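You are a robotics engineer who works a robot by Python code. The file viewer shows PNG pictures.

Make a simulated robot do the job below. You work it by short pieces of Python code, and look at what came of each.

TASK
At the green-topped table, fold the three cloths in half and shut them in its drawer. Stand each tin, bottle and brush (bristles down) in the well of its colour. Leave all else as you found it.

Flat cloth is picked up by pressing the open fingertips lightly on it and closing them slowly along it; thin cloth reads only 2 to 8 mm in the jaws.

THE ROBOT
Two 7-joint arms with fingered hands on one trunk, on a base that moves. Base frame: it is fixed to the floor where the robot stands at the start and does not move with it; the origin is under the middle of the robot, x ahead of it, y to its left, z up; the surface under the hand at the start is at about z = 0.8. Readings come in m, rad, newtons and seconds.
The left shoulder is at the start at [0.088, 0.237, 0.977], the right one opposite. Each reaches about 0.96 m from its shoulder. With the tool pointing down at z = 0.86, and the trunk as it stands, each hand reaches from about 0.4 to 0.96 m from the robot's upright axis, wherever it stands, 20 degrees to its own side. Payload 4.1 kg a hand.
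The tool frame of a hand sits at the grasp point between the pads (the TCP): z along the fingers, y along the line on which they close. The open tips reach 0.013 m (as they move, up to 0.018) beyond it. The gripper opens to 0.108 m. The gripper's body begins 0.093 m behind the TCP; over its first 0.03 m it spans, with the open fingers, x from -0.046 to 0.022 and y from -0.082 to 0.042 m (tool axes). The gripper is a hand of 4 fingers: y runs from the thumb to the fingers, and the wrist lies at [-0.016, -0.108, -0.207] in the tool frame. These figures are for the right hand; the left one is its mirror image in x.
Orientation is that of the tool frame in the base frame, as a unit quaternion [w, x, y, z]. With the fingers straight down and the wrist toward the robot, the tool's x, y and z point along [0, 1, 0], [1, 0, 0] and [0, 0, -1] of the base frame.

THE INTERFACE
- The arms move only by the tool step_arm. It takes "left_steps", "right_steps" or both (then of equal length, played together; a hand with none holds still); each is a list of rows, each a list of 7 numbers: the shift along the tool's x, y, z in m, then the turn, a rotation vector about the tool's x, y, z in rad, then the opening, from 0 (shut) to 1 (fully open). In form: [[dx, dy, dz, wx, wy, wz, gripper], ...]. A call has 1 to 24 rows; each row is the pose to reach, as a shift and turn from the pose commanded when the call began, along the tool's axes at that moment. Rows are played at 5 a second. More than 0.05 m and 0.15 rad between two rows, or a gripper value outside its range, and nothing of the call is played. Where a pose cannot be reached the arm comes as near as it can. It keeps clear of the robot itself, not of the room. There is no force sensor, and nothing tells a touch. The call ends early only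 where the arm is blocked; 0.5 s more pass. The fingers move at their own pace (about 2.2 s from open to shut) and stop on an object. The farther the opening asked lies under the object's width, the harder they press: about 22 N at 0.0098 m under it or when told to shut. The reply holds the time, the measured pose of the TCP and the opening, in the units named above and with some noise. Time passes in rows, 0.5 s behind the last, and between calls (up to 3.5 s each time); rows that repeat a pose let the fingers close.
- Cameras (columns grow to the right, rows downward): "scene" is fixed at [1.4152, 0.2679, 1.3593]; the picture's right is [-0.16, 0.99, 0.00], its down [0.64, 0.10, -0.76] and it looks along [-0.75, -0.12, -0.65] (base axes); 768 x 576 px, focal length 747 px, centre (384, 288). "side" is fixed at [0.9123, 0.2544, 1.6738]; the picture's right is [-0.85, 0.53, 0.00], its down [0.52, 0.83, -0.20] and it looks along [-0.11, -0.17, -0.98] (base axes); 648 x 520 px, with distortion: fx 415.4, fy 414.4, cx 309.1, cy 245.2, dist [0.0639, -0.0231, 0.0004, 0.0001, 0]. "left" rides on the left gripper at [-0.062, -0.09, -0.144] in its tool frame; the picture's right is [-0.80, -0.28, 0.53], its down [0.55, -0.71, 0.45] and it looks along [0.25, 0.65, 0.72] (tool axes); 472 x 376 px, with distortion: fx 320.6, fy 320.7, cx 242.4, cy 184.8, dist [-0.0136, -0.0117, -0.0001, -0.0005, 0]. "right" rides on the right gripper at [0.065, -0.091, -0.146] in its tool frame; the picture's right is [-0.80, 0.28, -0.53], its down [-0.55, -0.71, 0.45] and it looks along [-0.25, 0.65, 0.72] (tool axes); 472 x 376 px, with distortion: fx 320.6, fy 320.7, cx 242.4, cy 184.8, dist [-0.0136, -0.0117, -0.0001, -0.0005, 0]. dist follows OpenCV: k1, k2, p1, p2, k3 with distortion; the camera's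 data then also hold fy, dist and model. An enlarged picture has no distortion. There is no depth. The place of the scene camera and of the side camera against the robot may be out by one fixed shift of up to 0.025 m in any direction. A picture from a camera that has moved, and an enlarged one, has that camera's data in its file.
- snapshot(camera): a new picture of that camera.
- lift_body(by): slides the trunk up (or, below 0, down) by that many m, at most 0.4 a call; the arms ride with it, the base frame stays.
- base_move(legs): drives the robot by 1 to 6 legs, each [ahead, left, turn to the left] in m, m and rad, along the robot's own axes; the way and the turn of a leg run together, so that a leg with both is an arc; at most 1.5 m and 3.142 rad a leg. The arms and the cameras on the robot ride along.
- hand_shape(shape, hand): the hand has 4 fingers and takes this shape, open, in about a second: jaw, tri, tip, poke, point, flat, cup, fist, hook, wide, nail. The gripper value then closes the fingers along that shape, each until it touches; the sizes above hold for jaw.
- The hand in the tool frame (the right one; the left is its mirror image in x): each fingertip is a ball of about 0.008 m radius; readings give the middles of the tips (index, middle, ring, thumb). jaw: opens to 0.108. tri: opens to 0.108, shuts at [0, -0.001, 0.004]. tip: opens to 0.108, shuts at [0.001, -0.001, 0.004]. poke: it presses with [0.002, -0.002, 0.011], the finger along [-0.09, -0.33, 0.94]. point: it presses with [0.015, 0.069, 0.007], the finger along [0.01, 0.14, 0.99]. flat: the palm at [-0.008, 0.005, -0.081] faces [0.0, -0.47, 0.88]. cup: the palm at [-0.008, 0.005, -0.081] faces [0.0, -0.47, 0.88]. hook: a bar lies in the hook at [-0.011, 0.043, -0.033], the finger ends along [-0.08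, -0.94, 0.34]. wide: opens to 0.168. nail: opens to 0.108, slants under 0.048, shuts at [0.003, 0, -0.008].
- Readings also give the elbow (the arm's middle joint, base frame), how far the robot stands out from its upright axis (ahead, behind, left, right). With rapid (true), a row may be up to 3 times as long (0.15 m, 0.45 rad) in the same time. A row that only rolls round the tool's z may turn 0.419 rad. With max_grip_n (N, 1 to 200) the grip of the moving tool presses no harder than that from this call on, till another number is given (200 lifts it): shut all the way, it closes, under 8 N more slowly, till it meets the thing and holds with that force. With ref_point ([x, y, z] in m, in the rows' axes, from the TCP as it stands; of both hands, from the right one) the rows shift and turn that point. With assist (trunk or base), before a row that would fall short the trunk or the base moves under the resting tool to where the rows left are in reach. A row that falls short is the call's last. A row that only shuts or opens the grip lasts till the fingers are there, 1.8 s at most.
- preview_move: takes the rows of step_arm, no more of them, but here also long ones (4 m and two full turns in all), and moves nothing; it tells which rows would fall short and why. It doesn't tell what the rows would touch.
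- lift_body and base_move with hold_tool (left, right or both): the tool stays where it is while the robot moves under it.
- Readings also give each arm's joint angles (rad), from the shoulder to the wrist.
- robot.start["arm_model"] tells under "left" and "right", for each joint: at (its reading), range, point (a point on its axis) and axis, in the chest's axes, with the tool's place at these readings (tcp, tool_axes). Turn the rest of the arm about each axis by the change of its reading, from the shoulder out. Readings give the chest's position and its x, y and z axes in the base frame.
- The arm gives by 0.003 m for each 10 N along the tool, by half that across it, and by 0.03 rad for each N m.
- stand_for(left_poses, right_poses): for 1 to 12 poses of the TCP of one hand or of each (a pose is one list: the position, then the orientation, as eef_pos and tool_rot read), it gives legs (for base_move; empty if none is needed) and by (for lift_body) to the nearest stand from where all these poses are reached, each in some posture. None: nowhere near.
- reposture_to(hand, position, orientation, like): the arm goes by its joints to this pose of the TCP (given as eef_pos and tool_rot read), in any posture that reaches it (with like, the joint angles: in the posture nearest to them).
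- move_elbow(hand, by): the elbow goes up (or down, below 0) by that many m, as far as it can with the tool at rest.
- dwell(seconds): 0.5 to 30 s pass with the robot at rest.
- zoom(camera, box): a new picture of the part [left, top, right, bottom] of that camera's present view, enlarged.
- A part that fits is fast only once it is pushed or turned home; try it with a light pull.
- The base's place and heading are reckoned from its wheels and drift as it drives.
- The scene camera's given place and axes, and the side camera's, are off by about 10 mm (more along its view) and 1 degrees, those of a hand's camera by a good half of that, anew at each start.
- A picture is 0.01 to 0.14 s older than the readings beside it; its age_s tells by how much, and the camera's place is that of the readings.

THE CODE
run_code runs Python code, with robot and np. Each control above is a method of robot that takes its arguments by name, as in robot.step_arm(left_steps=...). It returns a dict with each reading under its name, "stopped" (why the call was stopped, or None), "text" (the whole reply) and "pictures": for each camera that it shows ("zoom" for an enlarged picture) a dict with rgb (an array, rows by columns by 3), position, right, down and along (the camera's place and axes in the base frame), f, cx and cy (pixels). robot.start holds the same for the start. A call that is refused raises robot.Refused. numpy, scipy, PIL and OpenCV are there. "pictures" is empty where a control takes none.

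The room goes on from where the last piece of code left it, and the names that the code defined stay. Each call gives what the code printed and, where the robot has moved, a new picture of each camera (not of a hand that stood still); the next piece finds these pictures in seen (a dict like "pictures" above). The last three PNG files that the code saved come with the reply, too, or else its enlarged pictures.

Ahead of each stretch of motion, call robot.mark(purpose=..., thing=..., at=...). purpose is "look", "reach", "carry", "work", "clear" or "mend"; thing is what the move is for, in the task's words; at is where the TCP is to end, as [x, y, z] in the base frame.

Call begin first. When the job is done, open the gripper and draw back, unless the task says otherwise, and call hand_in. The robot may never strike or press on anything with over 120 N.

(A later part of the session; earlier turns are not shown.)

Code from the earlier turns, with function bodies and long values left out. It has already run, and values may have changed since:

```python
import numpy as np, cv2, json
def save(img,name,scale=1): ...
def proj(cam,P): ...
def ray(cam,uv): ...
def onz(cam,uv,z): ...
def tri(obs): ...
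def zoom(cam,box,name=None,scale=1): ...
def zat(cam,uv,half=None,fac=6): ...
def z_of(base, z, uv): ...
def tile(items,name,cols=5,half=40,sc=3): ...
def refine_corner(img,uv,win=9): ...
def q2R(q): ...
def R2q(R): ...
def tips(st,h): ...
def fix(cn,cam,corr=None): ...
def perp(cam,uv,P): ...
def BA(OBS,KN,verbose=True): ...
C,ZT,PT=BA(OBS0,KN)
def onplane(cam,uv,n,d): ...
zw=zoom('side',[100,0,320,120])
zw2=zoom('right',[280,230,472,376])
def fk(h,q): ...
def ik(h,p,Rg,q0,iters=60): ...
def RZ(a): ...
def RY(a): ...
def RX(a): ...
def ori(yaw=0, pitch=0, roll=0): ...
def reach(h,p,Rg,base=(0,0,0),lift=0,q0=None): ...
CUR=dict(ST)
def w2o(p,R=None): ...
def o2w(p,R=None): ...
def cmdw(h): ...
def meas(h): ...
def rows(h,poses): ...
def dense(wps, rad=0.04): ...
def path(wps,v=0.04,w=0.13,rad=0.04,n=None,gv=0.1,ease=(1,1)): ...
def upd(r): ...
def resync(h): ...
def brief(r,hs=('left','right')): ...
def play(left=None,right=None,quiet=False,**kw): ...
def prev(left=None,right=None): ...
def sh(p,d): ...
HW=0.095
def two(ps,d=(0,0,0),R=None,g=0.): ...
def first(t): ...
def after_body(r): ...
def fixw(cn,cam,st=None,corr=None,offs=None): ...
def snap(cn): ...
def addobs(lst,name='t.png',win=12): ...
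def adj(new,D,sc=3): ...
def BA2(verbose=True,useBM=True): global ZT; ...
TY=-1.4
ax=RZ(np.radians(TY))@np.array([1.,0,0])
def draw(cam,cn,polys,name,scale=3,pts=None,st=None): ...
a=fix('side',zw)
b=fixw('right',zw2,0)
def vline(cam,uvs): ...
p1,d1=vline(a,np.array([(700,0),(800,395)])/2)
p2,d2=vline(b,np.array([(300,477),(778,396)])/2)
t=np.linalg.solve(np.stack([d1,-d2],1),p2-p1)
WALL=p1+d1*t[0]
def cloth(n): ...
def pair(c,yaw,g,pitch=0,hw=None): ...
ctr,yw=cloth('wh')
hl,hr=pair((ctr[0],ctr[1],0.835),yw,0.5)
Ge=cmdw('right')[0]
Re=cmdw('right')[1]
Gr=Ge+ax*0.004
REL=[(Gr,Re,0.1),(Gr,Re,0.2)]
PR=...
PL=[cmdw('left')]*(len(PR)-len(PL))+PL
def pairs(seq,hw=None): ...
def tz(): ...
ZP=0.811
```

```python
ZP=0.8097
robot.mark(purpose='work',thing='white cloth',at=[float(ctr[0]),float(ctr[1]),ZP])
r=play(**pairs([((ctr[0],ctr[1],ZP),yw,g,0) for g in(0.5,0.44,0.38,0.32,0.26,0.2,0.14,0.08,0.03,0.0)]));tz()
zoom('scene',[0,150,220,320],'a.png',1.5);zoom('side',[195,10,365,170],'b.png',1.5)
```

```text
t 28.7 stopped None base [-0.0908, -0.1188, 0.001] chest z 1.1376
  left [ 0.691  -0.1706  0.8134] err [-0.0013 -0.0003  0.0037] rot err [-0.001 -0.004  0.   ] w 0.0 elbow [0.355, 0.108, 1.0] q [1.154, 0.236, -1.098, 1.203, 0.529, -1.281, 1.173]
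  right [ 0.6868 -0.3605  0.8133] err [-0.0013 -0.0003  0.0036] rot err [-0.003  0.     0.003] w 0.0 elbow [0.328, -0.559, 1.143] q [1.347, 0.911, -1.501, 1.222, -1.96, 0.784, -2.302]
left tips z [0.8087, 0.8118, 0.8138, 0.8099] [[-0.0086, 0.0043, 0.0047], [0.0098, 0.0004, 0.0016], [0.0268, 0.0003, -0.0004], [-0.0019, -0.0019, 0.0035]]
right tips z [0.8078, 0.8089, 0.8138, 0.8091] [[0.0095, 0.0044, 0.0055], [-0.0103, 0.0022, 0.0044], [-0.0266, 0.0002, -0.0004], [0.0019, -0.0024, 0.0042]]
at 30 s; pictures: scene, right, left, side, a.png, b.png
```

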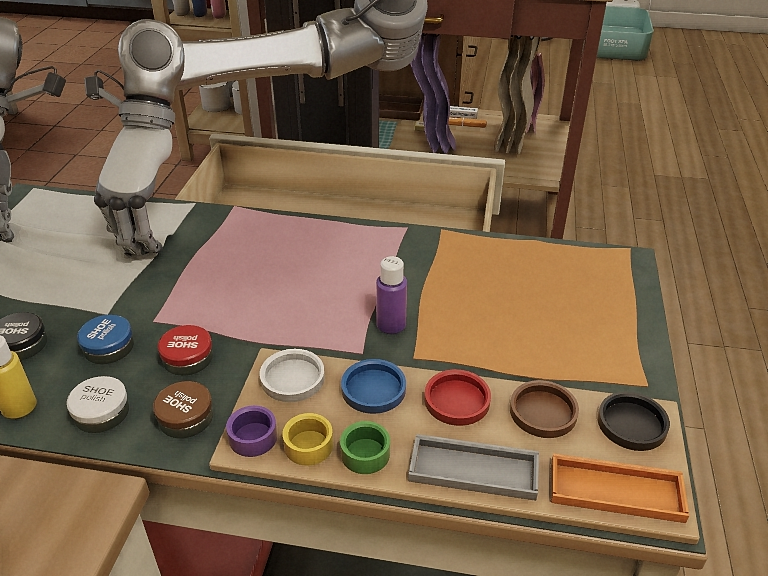

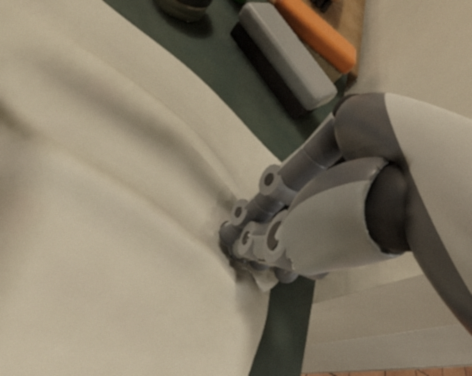

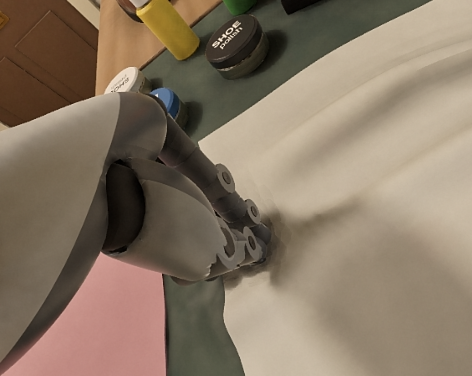

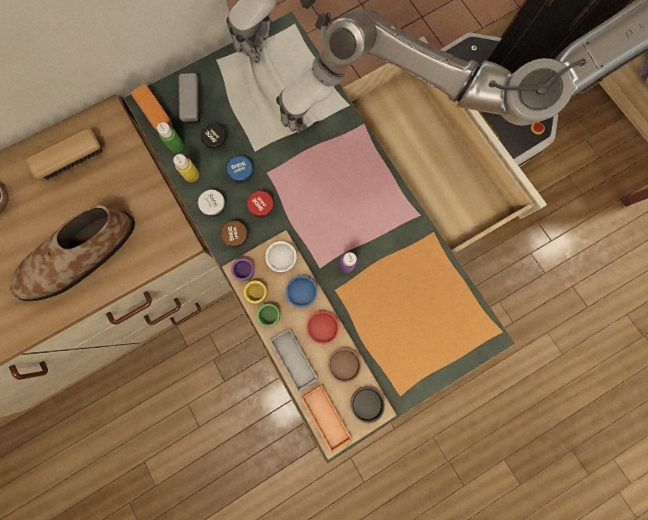

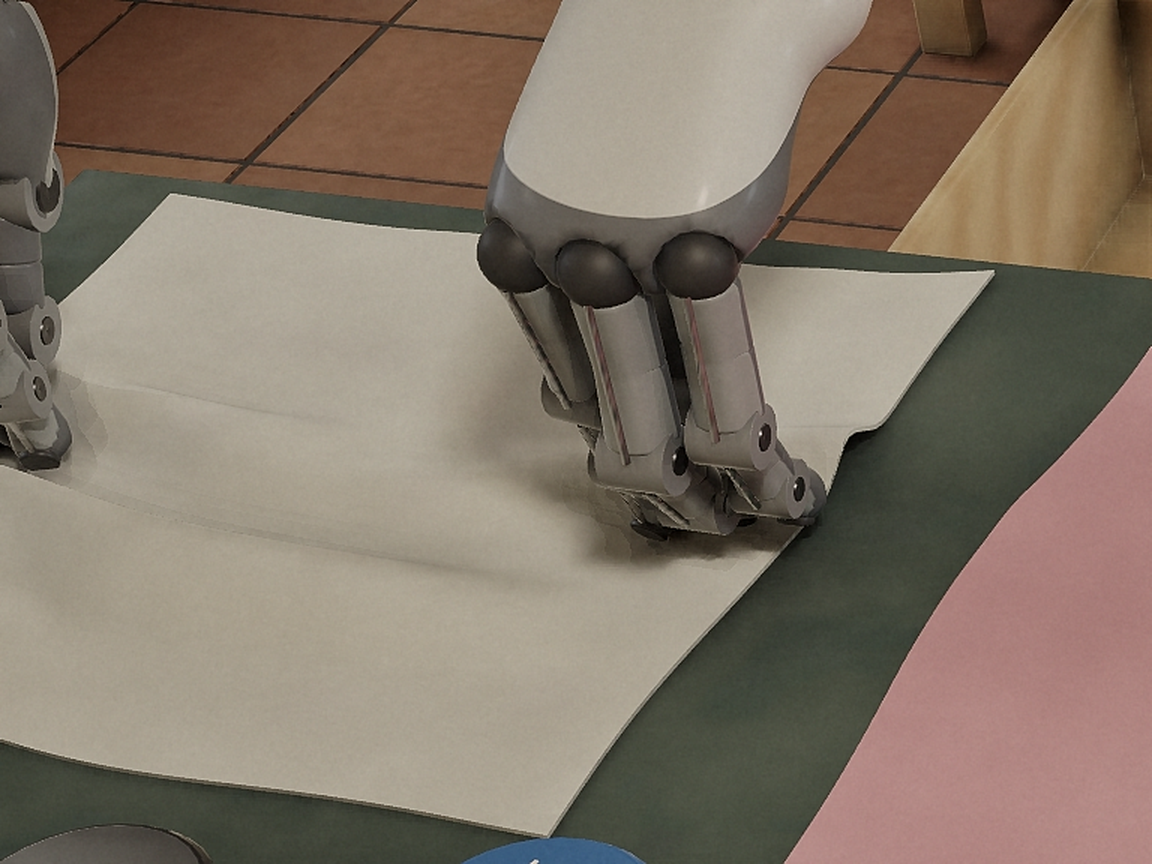

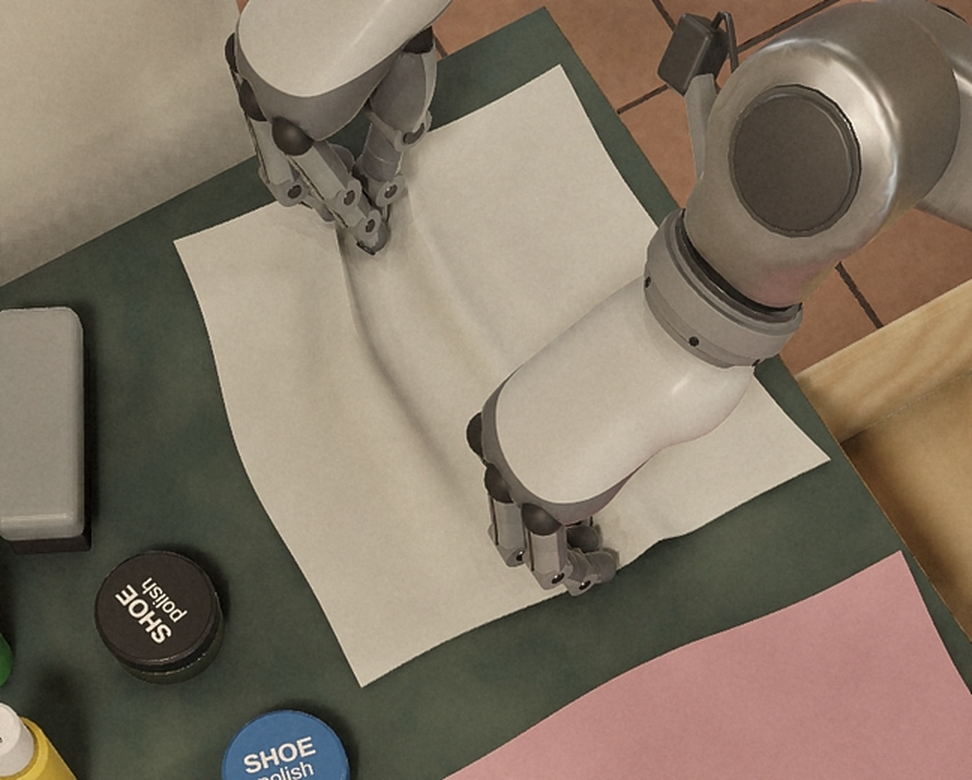

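```python
zl=zoom('left',[180,180,330,320],'a.png',2.2);zr=zoom('right',[180,180,330,320],'b.png',2.2)
z=zat('side',(252,55));z2_=zat('side',(295,122));save(np.hstack([z['rgb'],z2_['rgb']]),'c.png')
r=robot.snapshot(camera='left');print(r['text'])
```

```text
taken
at 33 s; pictures: a.png, b.png, c.png
```

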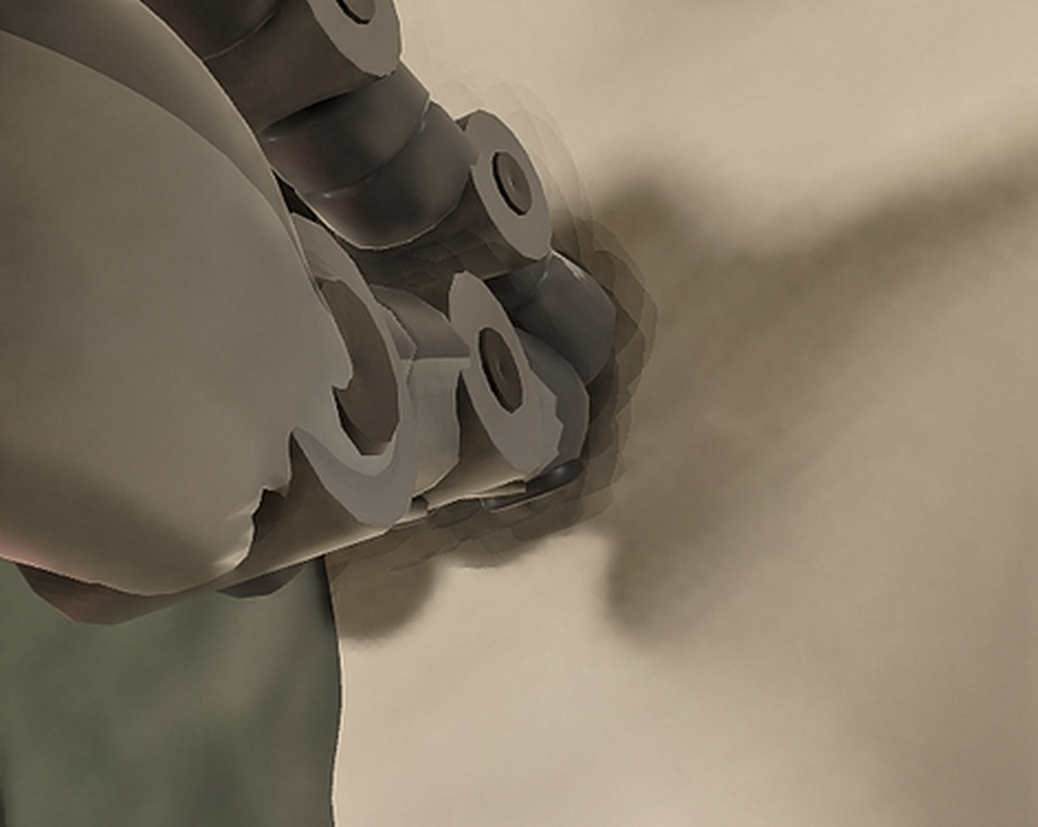

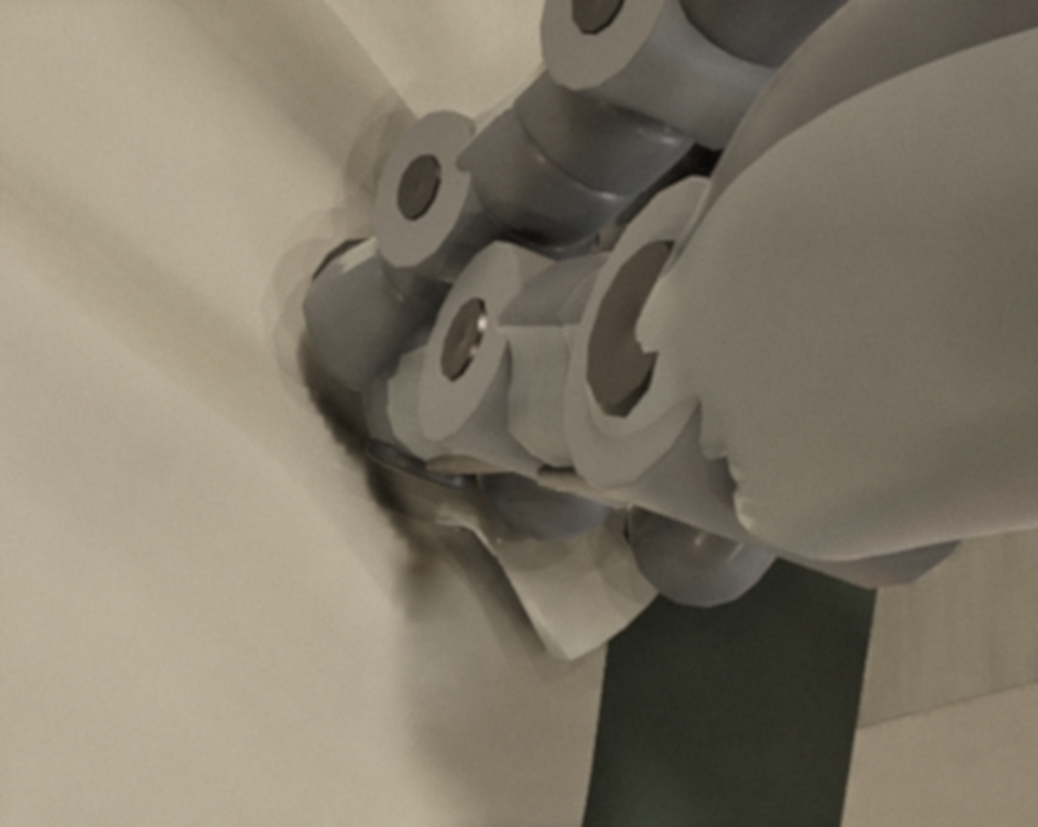

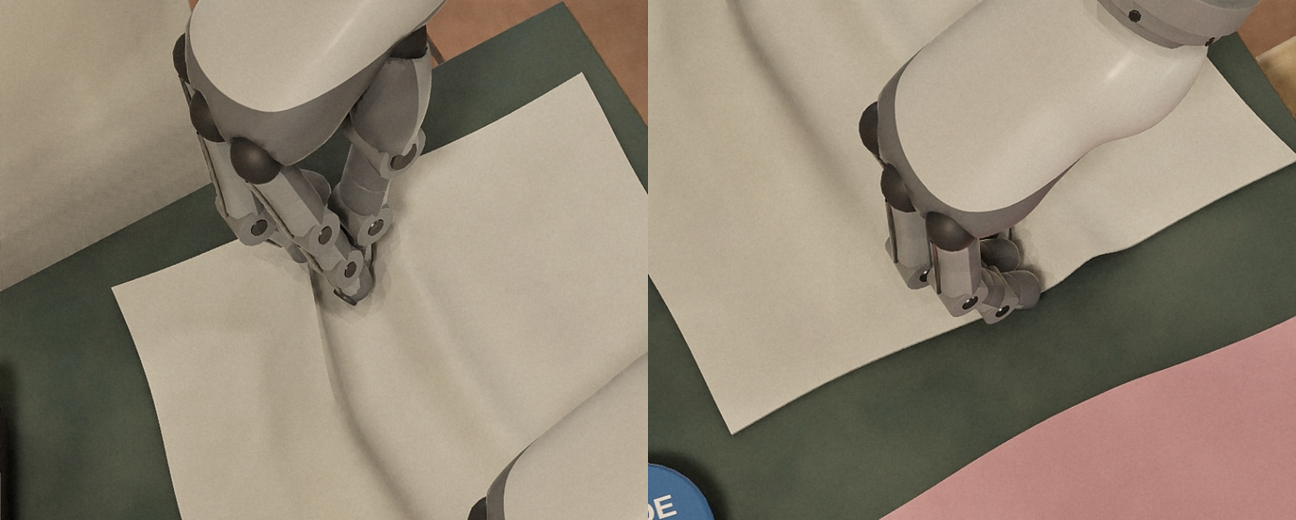

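```python
robot.mark(purpose='mend',thing='white cloth',at=[float(ctr[0])-0.012,float(ctr[1]),0.824])
c=lambda dx,z:(ctr[0]+dx,ctr[1],z)
r=play(**pairs([(c(0,0.813),yw,0.08,0),(c(0,0.817),yw,0.16,0.5),(c(-0.003,0.821),yw,0.26,1),(c(-0.006,0.824),yw,0.36,1.5),(c(-0.009,0.825),yw,0.46,1.5),(c(-0.011,0.825),yw,0.56,1.5),(c(-0.012,0.825),yw,0.64,1.5)]));tz()
zoom('scene',[0,150,220,320],'a.png',1.5);zs=zoom('side',[195,10,365,170],'b.png',2)
```

```text
t 35.1 stopped None base [-0.0908, -0.1188, 0.001] chest z 1.1375
  left [ 0.6803 -0.1698  0.8266] err [-0.      0.0005  0.0016] rot err [ 0.004 -0.004  0.   ] w 0.0317 elbow [0.354, 0.12, 0.998] q [1.141, 0.262, -1.091, 1.299, 0.49, -1.339, 1.204]
  right [ 0.675  -0.3606  0.826 ] err [-0.0011 -0.0003  0.001 ] rot err [0.006 0.003 0.003] w 0.0278 elbow [0.319, -0.572, 1.154] q [1.361, 0.96, -1.499, 1.321, -2.011, 0.796, -2.224]
left tips z [0.8248, 0.8241, 0.8277, 0.8228] [[-0.0085, 0.0251, 0.0025], [0.0095, 0.0254, 0.0033], [0.0275, 0.0252, -0.0002], [0.0016, -0.0258, 0.003]]
right tips z [0.823, 0.8212, 0.8257, 0.822] [[0.0086, 0.023, 0.0036], [-0.0099, 0.0221, 0.0052], [-0.0287, 0.0221, 0.0006], [-0.001, -0.0226, 0.0035]]
at 36 s; pictures: scene, right, left, side, a.png, b.png
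```

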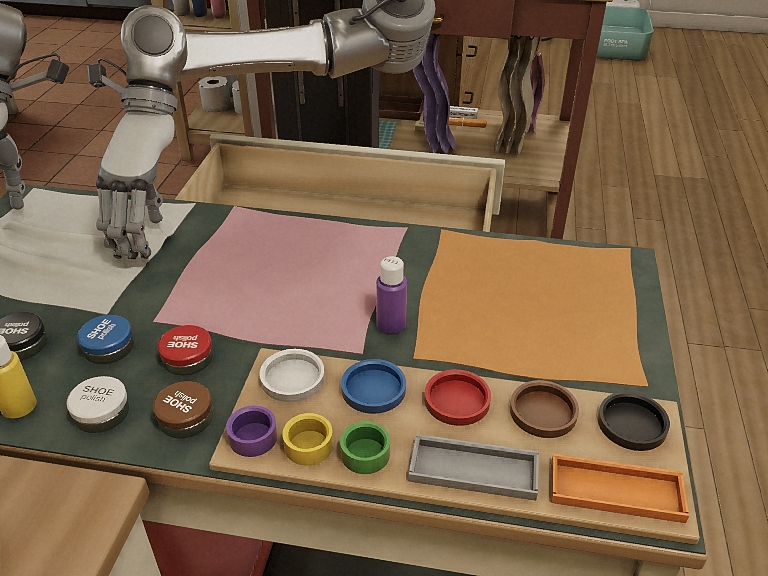

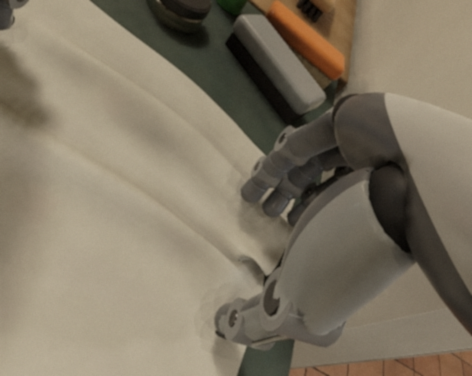

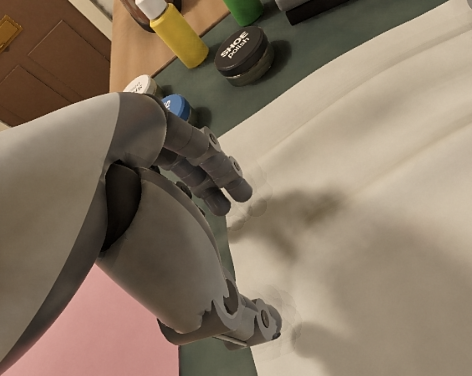

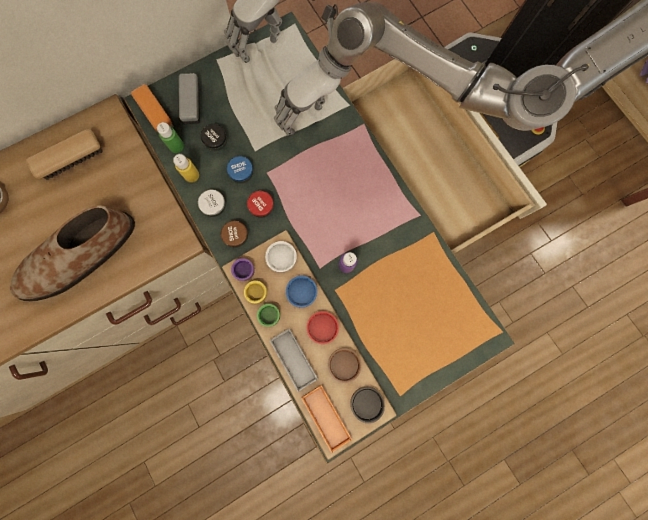

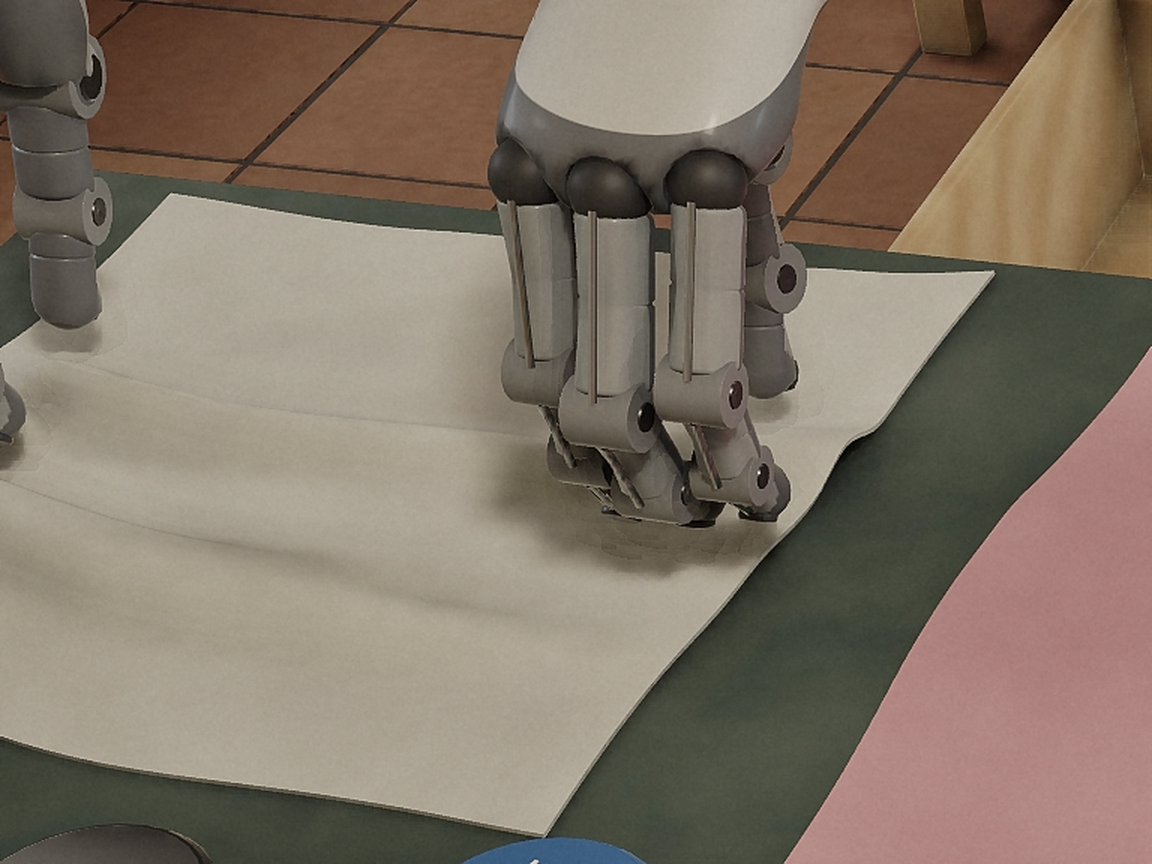

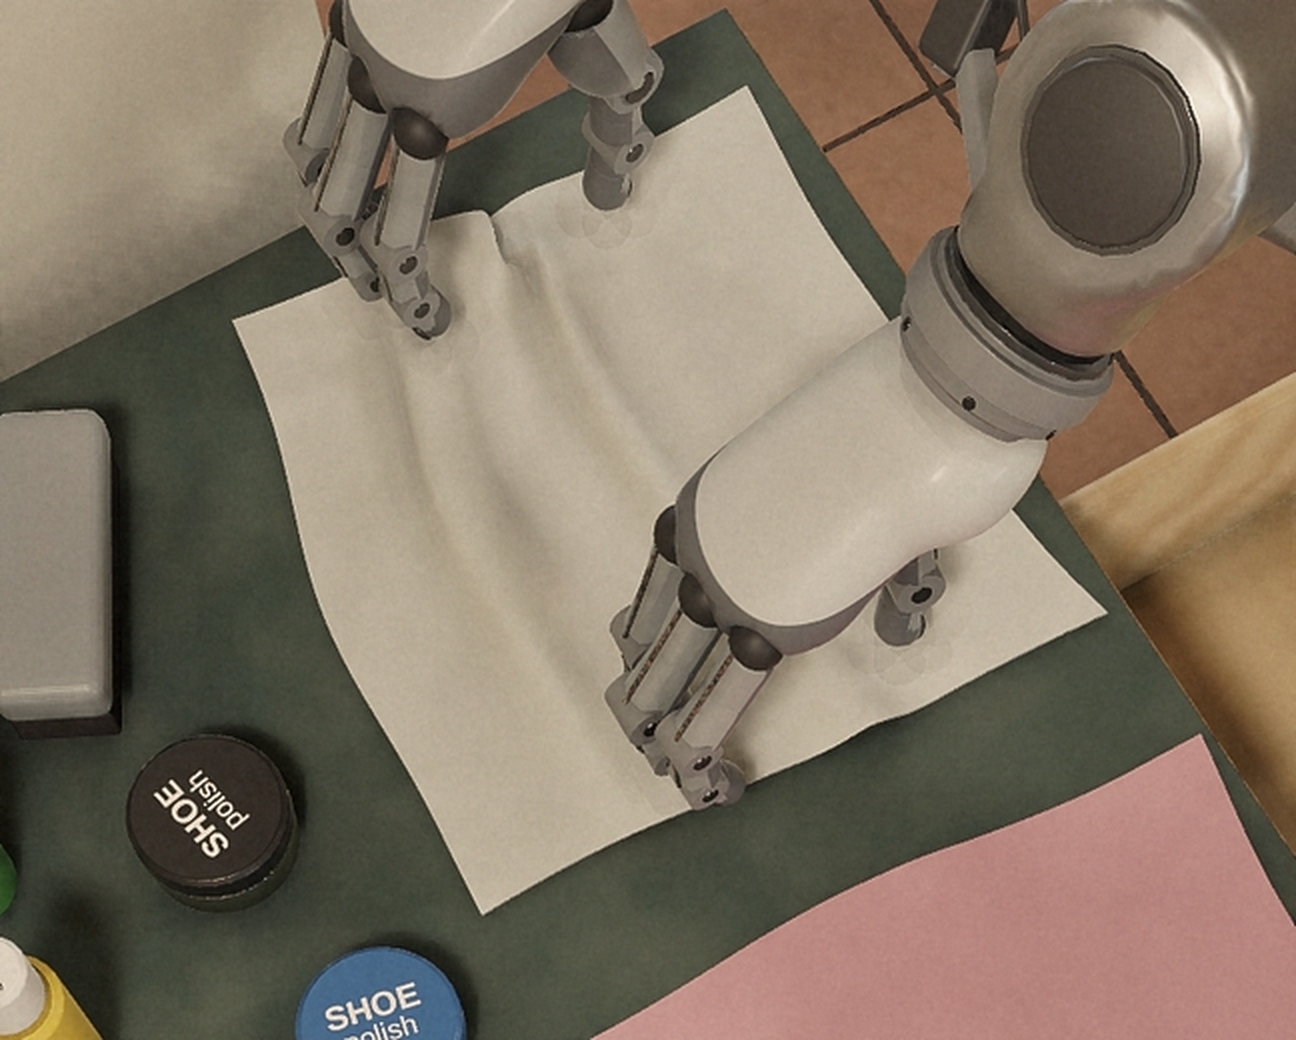

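```python
A=fix('side',zs)
cs=onz(A,np.array([(749,86),(1108,612),(483,914),(232,321)])/2,0.8026);print(cs)
print('mid right',(cs[0]+cs[3])/2,'mid left',(cs[1]+cs[2])/2)
print('pleat',onz(A,np.array([(490,213),(520,262),(880,720)])/2,0.806))
print(robot.preview_move(left_steps=[[0,0,0,0,0,0,0.64]],right_steps=[[0,0,0,0,0,0,0.64]])['text'])
```

```text
[[ 0.5628 -0.3854  0.8026]
 [ 0.5665 -0.1374  0.8026]
 [ 0.8114 -0.1563  0.8026]
 [ 0.7721 -0.4023  0.8026]]
mid right [ 0.6674 -0.3938  0.8026] mid left [ 0.6889 -0.1469  0.8026]
pleat [[ 0.6715 -0.3882  0.806 ]
 [ 0.6725 -0.3651  0.806 ]
 [ 0.6577 -0.1436  0.806 ]]
every row is in reach
left fingertips at the last pose, as now bent (base frame): [[0.72, -0.178, 0.823], [0.72, -0.16, 0.824], [0.721, -0.141, 0.828], [0.637, -0.163, 0.823]]
right fingertips at the last pose, as now bent (base frame): [[0.716, -0.35, 0.824], [0.715, -0.368, 0.824], [0.716, -0.387, 0.828], [0.634, -0.362, 0.823]]
at 36 s; pictures: scene, side
```

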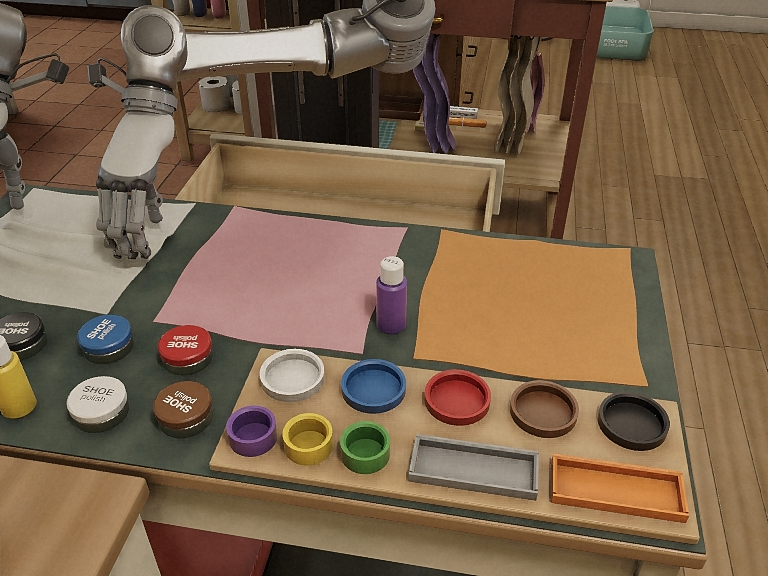

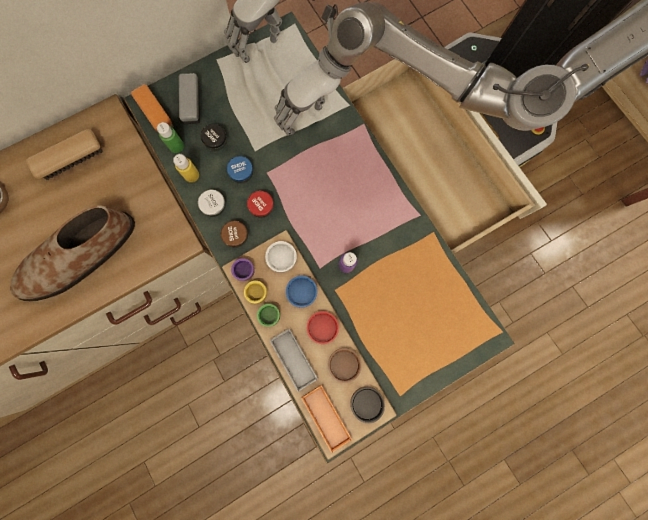

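```python
cw=np.array([0.6788,-0.2695]);yw2=-4.0;ZP=0.808
robot.mark(purpose='mend',thing='white cloth',at=[0.679,-0.27,ZP])
c=lambda z:(cw[0],cw[1],z)
r=play(**pairs([(c(0.821),-3.0,0.64,1.8),(c(0.815),yw2,0.64,2),(c(0.8105),yw2,0.64,2),(c(ZP),yw2,0.64,2),(c(ZP),yw2,0.64,2)]+[(c(ZP),yw2,g,2) for g in(0.59,0.54,0.49,0.44,0.39,0.34,0.3)]));tz()
zoom('scene',[0,150,220,320],'a.png',1.5);zs=zoom('side',[195,10,365,170],'b.png',2)
```

```text
t 41.0 stopped None base [-0.0907, -0.1188, 0.001] chest z 1.1378
  left [ 0.6861 -0.1751  0.8127] err [ 0.0006 -0.0004  0.0047] rot err [ 0.001 -0.002 -0.003] w 0.033 elbow [0.354, 0.118, 0.997] q [1.141, 0.257, -1.122, 1.257, 0.501, -1.255, 1.175]
  right [ 0.6723 -0.3644  0.8128] err [ 0.0002 -0.0001  0.0048] rot err [ 0.003 -0.001  0.001] w 0.0317 elbow [0.32, -0.571, 1.149] q [1.347, 0.951, -1.506, 1.335, -2.082, 0.81, -2.124]
left tips z [0.8103, 0.8089, 0.8134, 0.8097] [[-0.0091, 0.023, 0.0032], [0.0104, 0.0242, 0.0047], [0.0278, 0.0242, 0.0002], [0.0015, -0.0203, 0.0023]]
right tips z [0.8099, 0.8084, 0.8135, 0.8101] [[0.0088, 0.0235, 0.0038], [-0.0099, 0.0221, 0.0052], [-0.027, 0.0243, 0.0001], [-0.0004, -0.0185, 0.002]]
at 42 s; pictures: scene, right, left, side, a.png, b.png
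```

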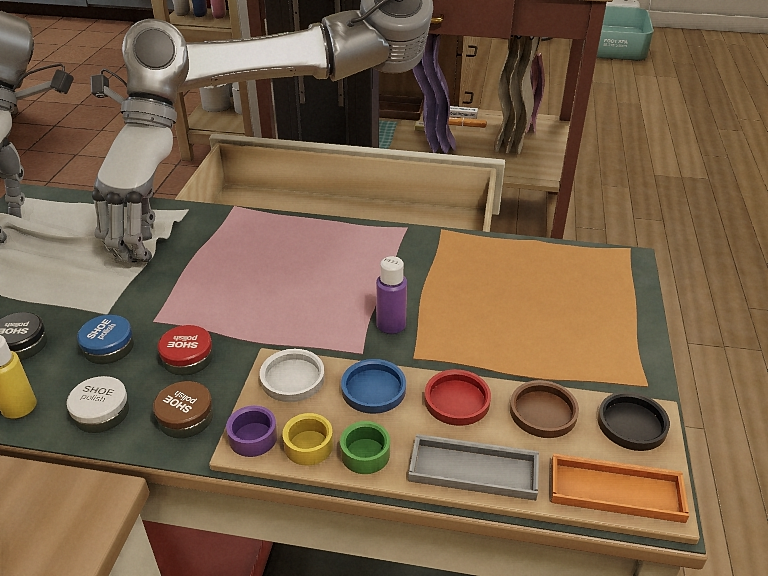

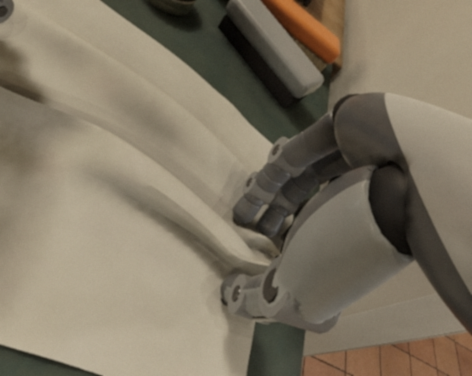

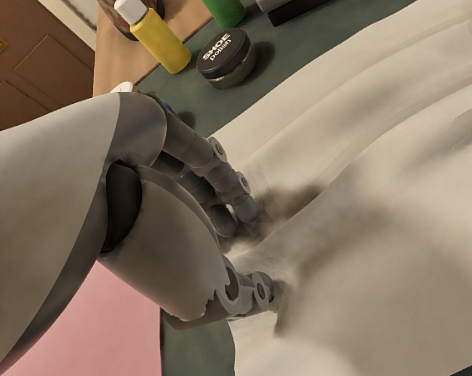

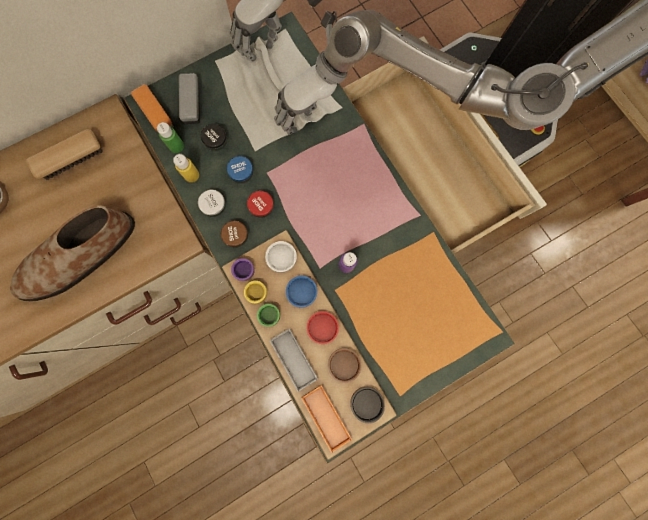

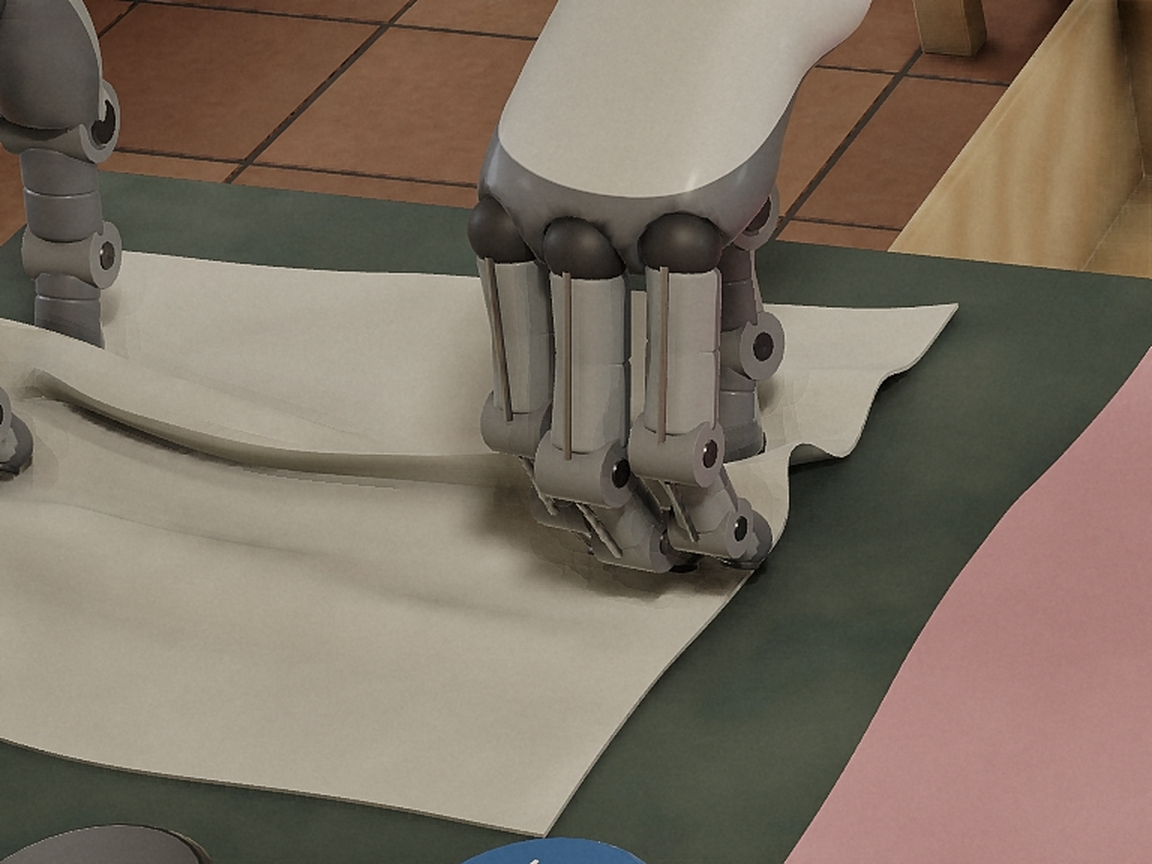

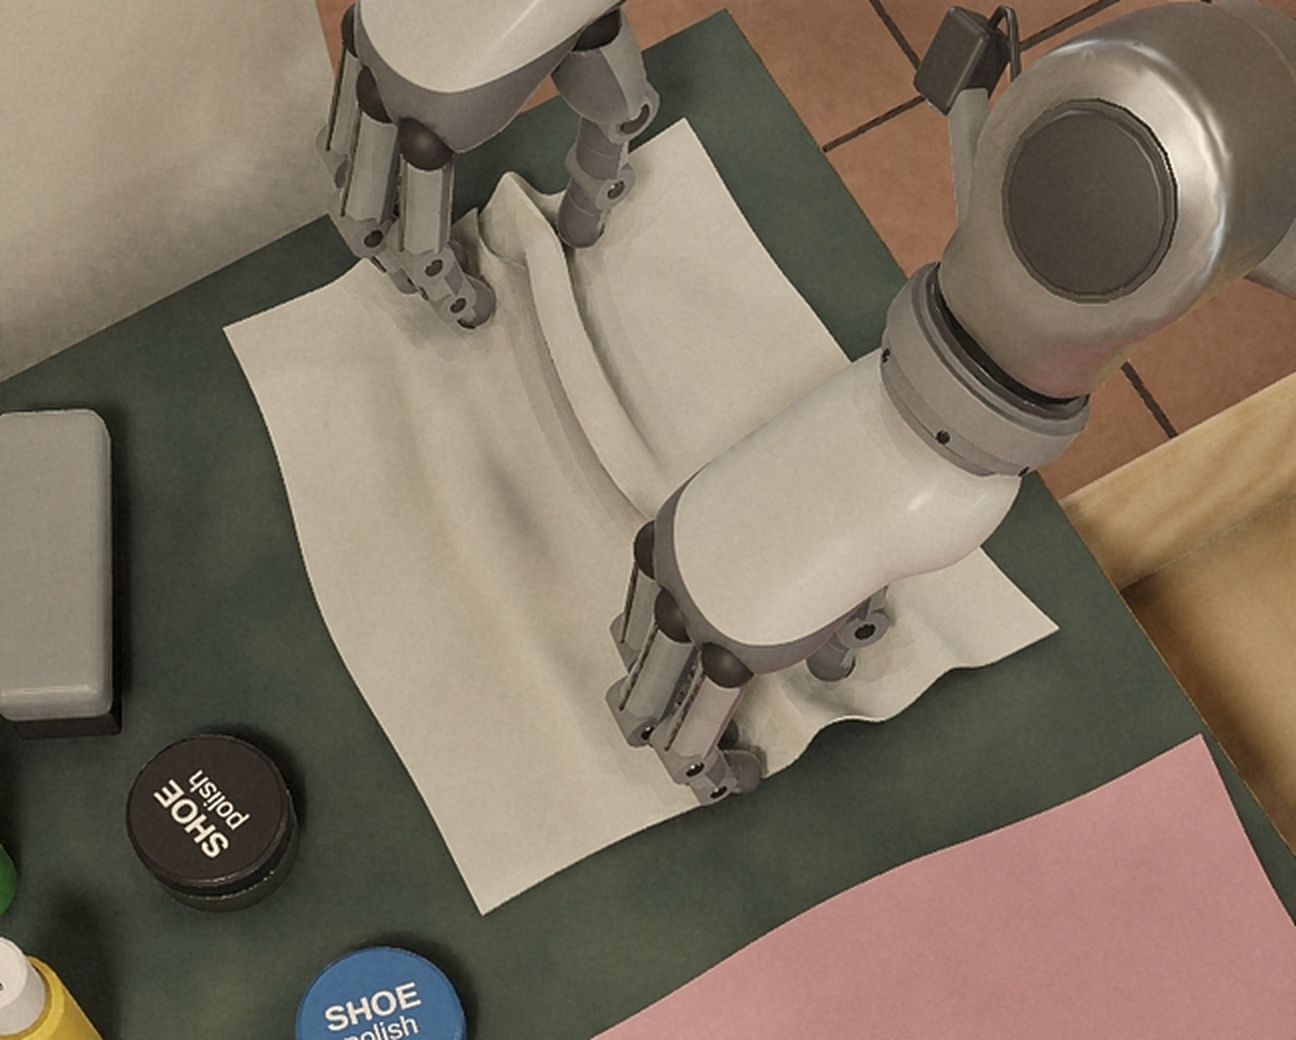

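```python
def pair(c,yaw,g,pitch=0,hw=None,roll=0,splay=0):
    u=RZ(np.radians(yaw))@np.array([0,1.,0])*(hw or HW)
    return (np.array(c)+u,ori(yaw-splay,pitch,roll),g),(np.array(c)-u,ori(yaw+splay,pitch,-roll),g)
def pairs(seq,hw=None):
    L=[];Rr=[]
    for s in seq:
        c,yaw,g,pitch=s[:4];a,b=pair(c,yaw,g,pitch,hw,*s[4:]);L.append(a);Rr.append(b)
    return dict(left=L,right=Rr)
robot.mark(purpose='mend',thing='white cloth',at=[0.684,-0.27,0.808])
c=lambda dx,z:(cw[0]+dx,cw[1],z)
seq=[(c(0,0.808),yw2,0.3,1.4,2,1.5),(c(0,0.808),yw2,0.3,0.8,4,3)]+[(c(0.004*(g-0.3)/0.5,0.808),yw2,g,0.8,4,3) for g in np.arange(0.36,0.80,0.06)]
seq+=[seq[-1]]
print(first(prev(**pairs(seq))))
r=play(**pairs(seq));tz()
zoom('scene',[0,150,220,320],'a.png',1.5);zs=zoom('side',[195,10,365,170],'b.png',2)
```

```text
every row is in reach
t 47.6 stopped None base [-0.0909, -0.1188, 0.001] chest z 1.1379
  left [ 0.6877 -0.1749  0.8127] err [-0.0016 -0.0002  0.0047] rot err [-0.001 -0.002 -0.001] w 0.0838 elbow [0.357, 0.107, 1.006] q [1.173, 0.239, -1.145, 1.21, 0.538, -1.264, 1.096]
  right [ 0.6736 -0.3642  0.8119] err [-0.0024  0.0001  0.0039] rot err [ 0.001 -0.002  0.   ] w 0.0822 elbow [0.326, -0.561, 1.151] q [1.367, 0.923, -1.527, 1.302, -2.063, 0.836, -2.208]
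left tips z [0.8082, 0.8104, 0.8151, 0.8086] [[-0.0092, 0.0499, 0.0047], [0.0107, 0.044, 0.0037], [0.0275, 0.0452, 0.0002], [0.0055, -0.0485, 0.0037]]
right tips z [0.8081, 0.8095, 0.8141, 0.8091] [[0.0098, 0.0465, 0.0039], [-0.0103, 0.0458, 0.0039], [-0.0282, 0.0434, 0.0004], [-0.0061, -0.0502, 0.0024]]
at 48 s; pictures: scene, right, left, side, a.png, b.png
```

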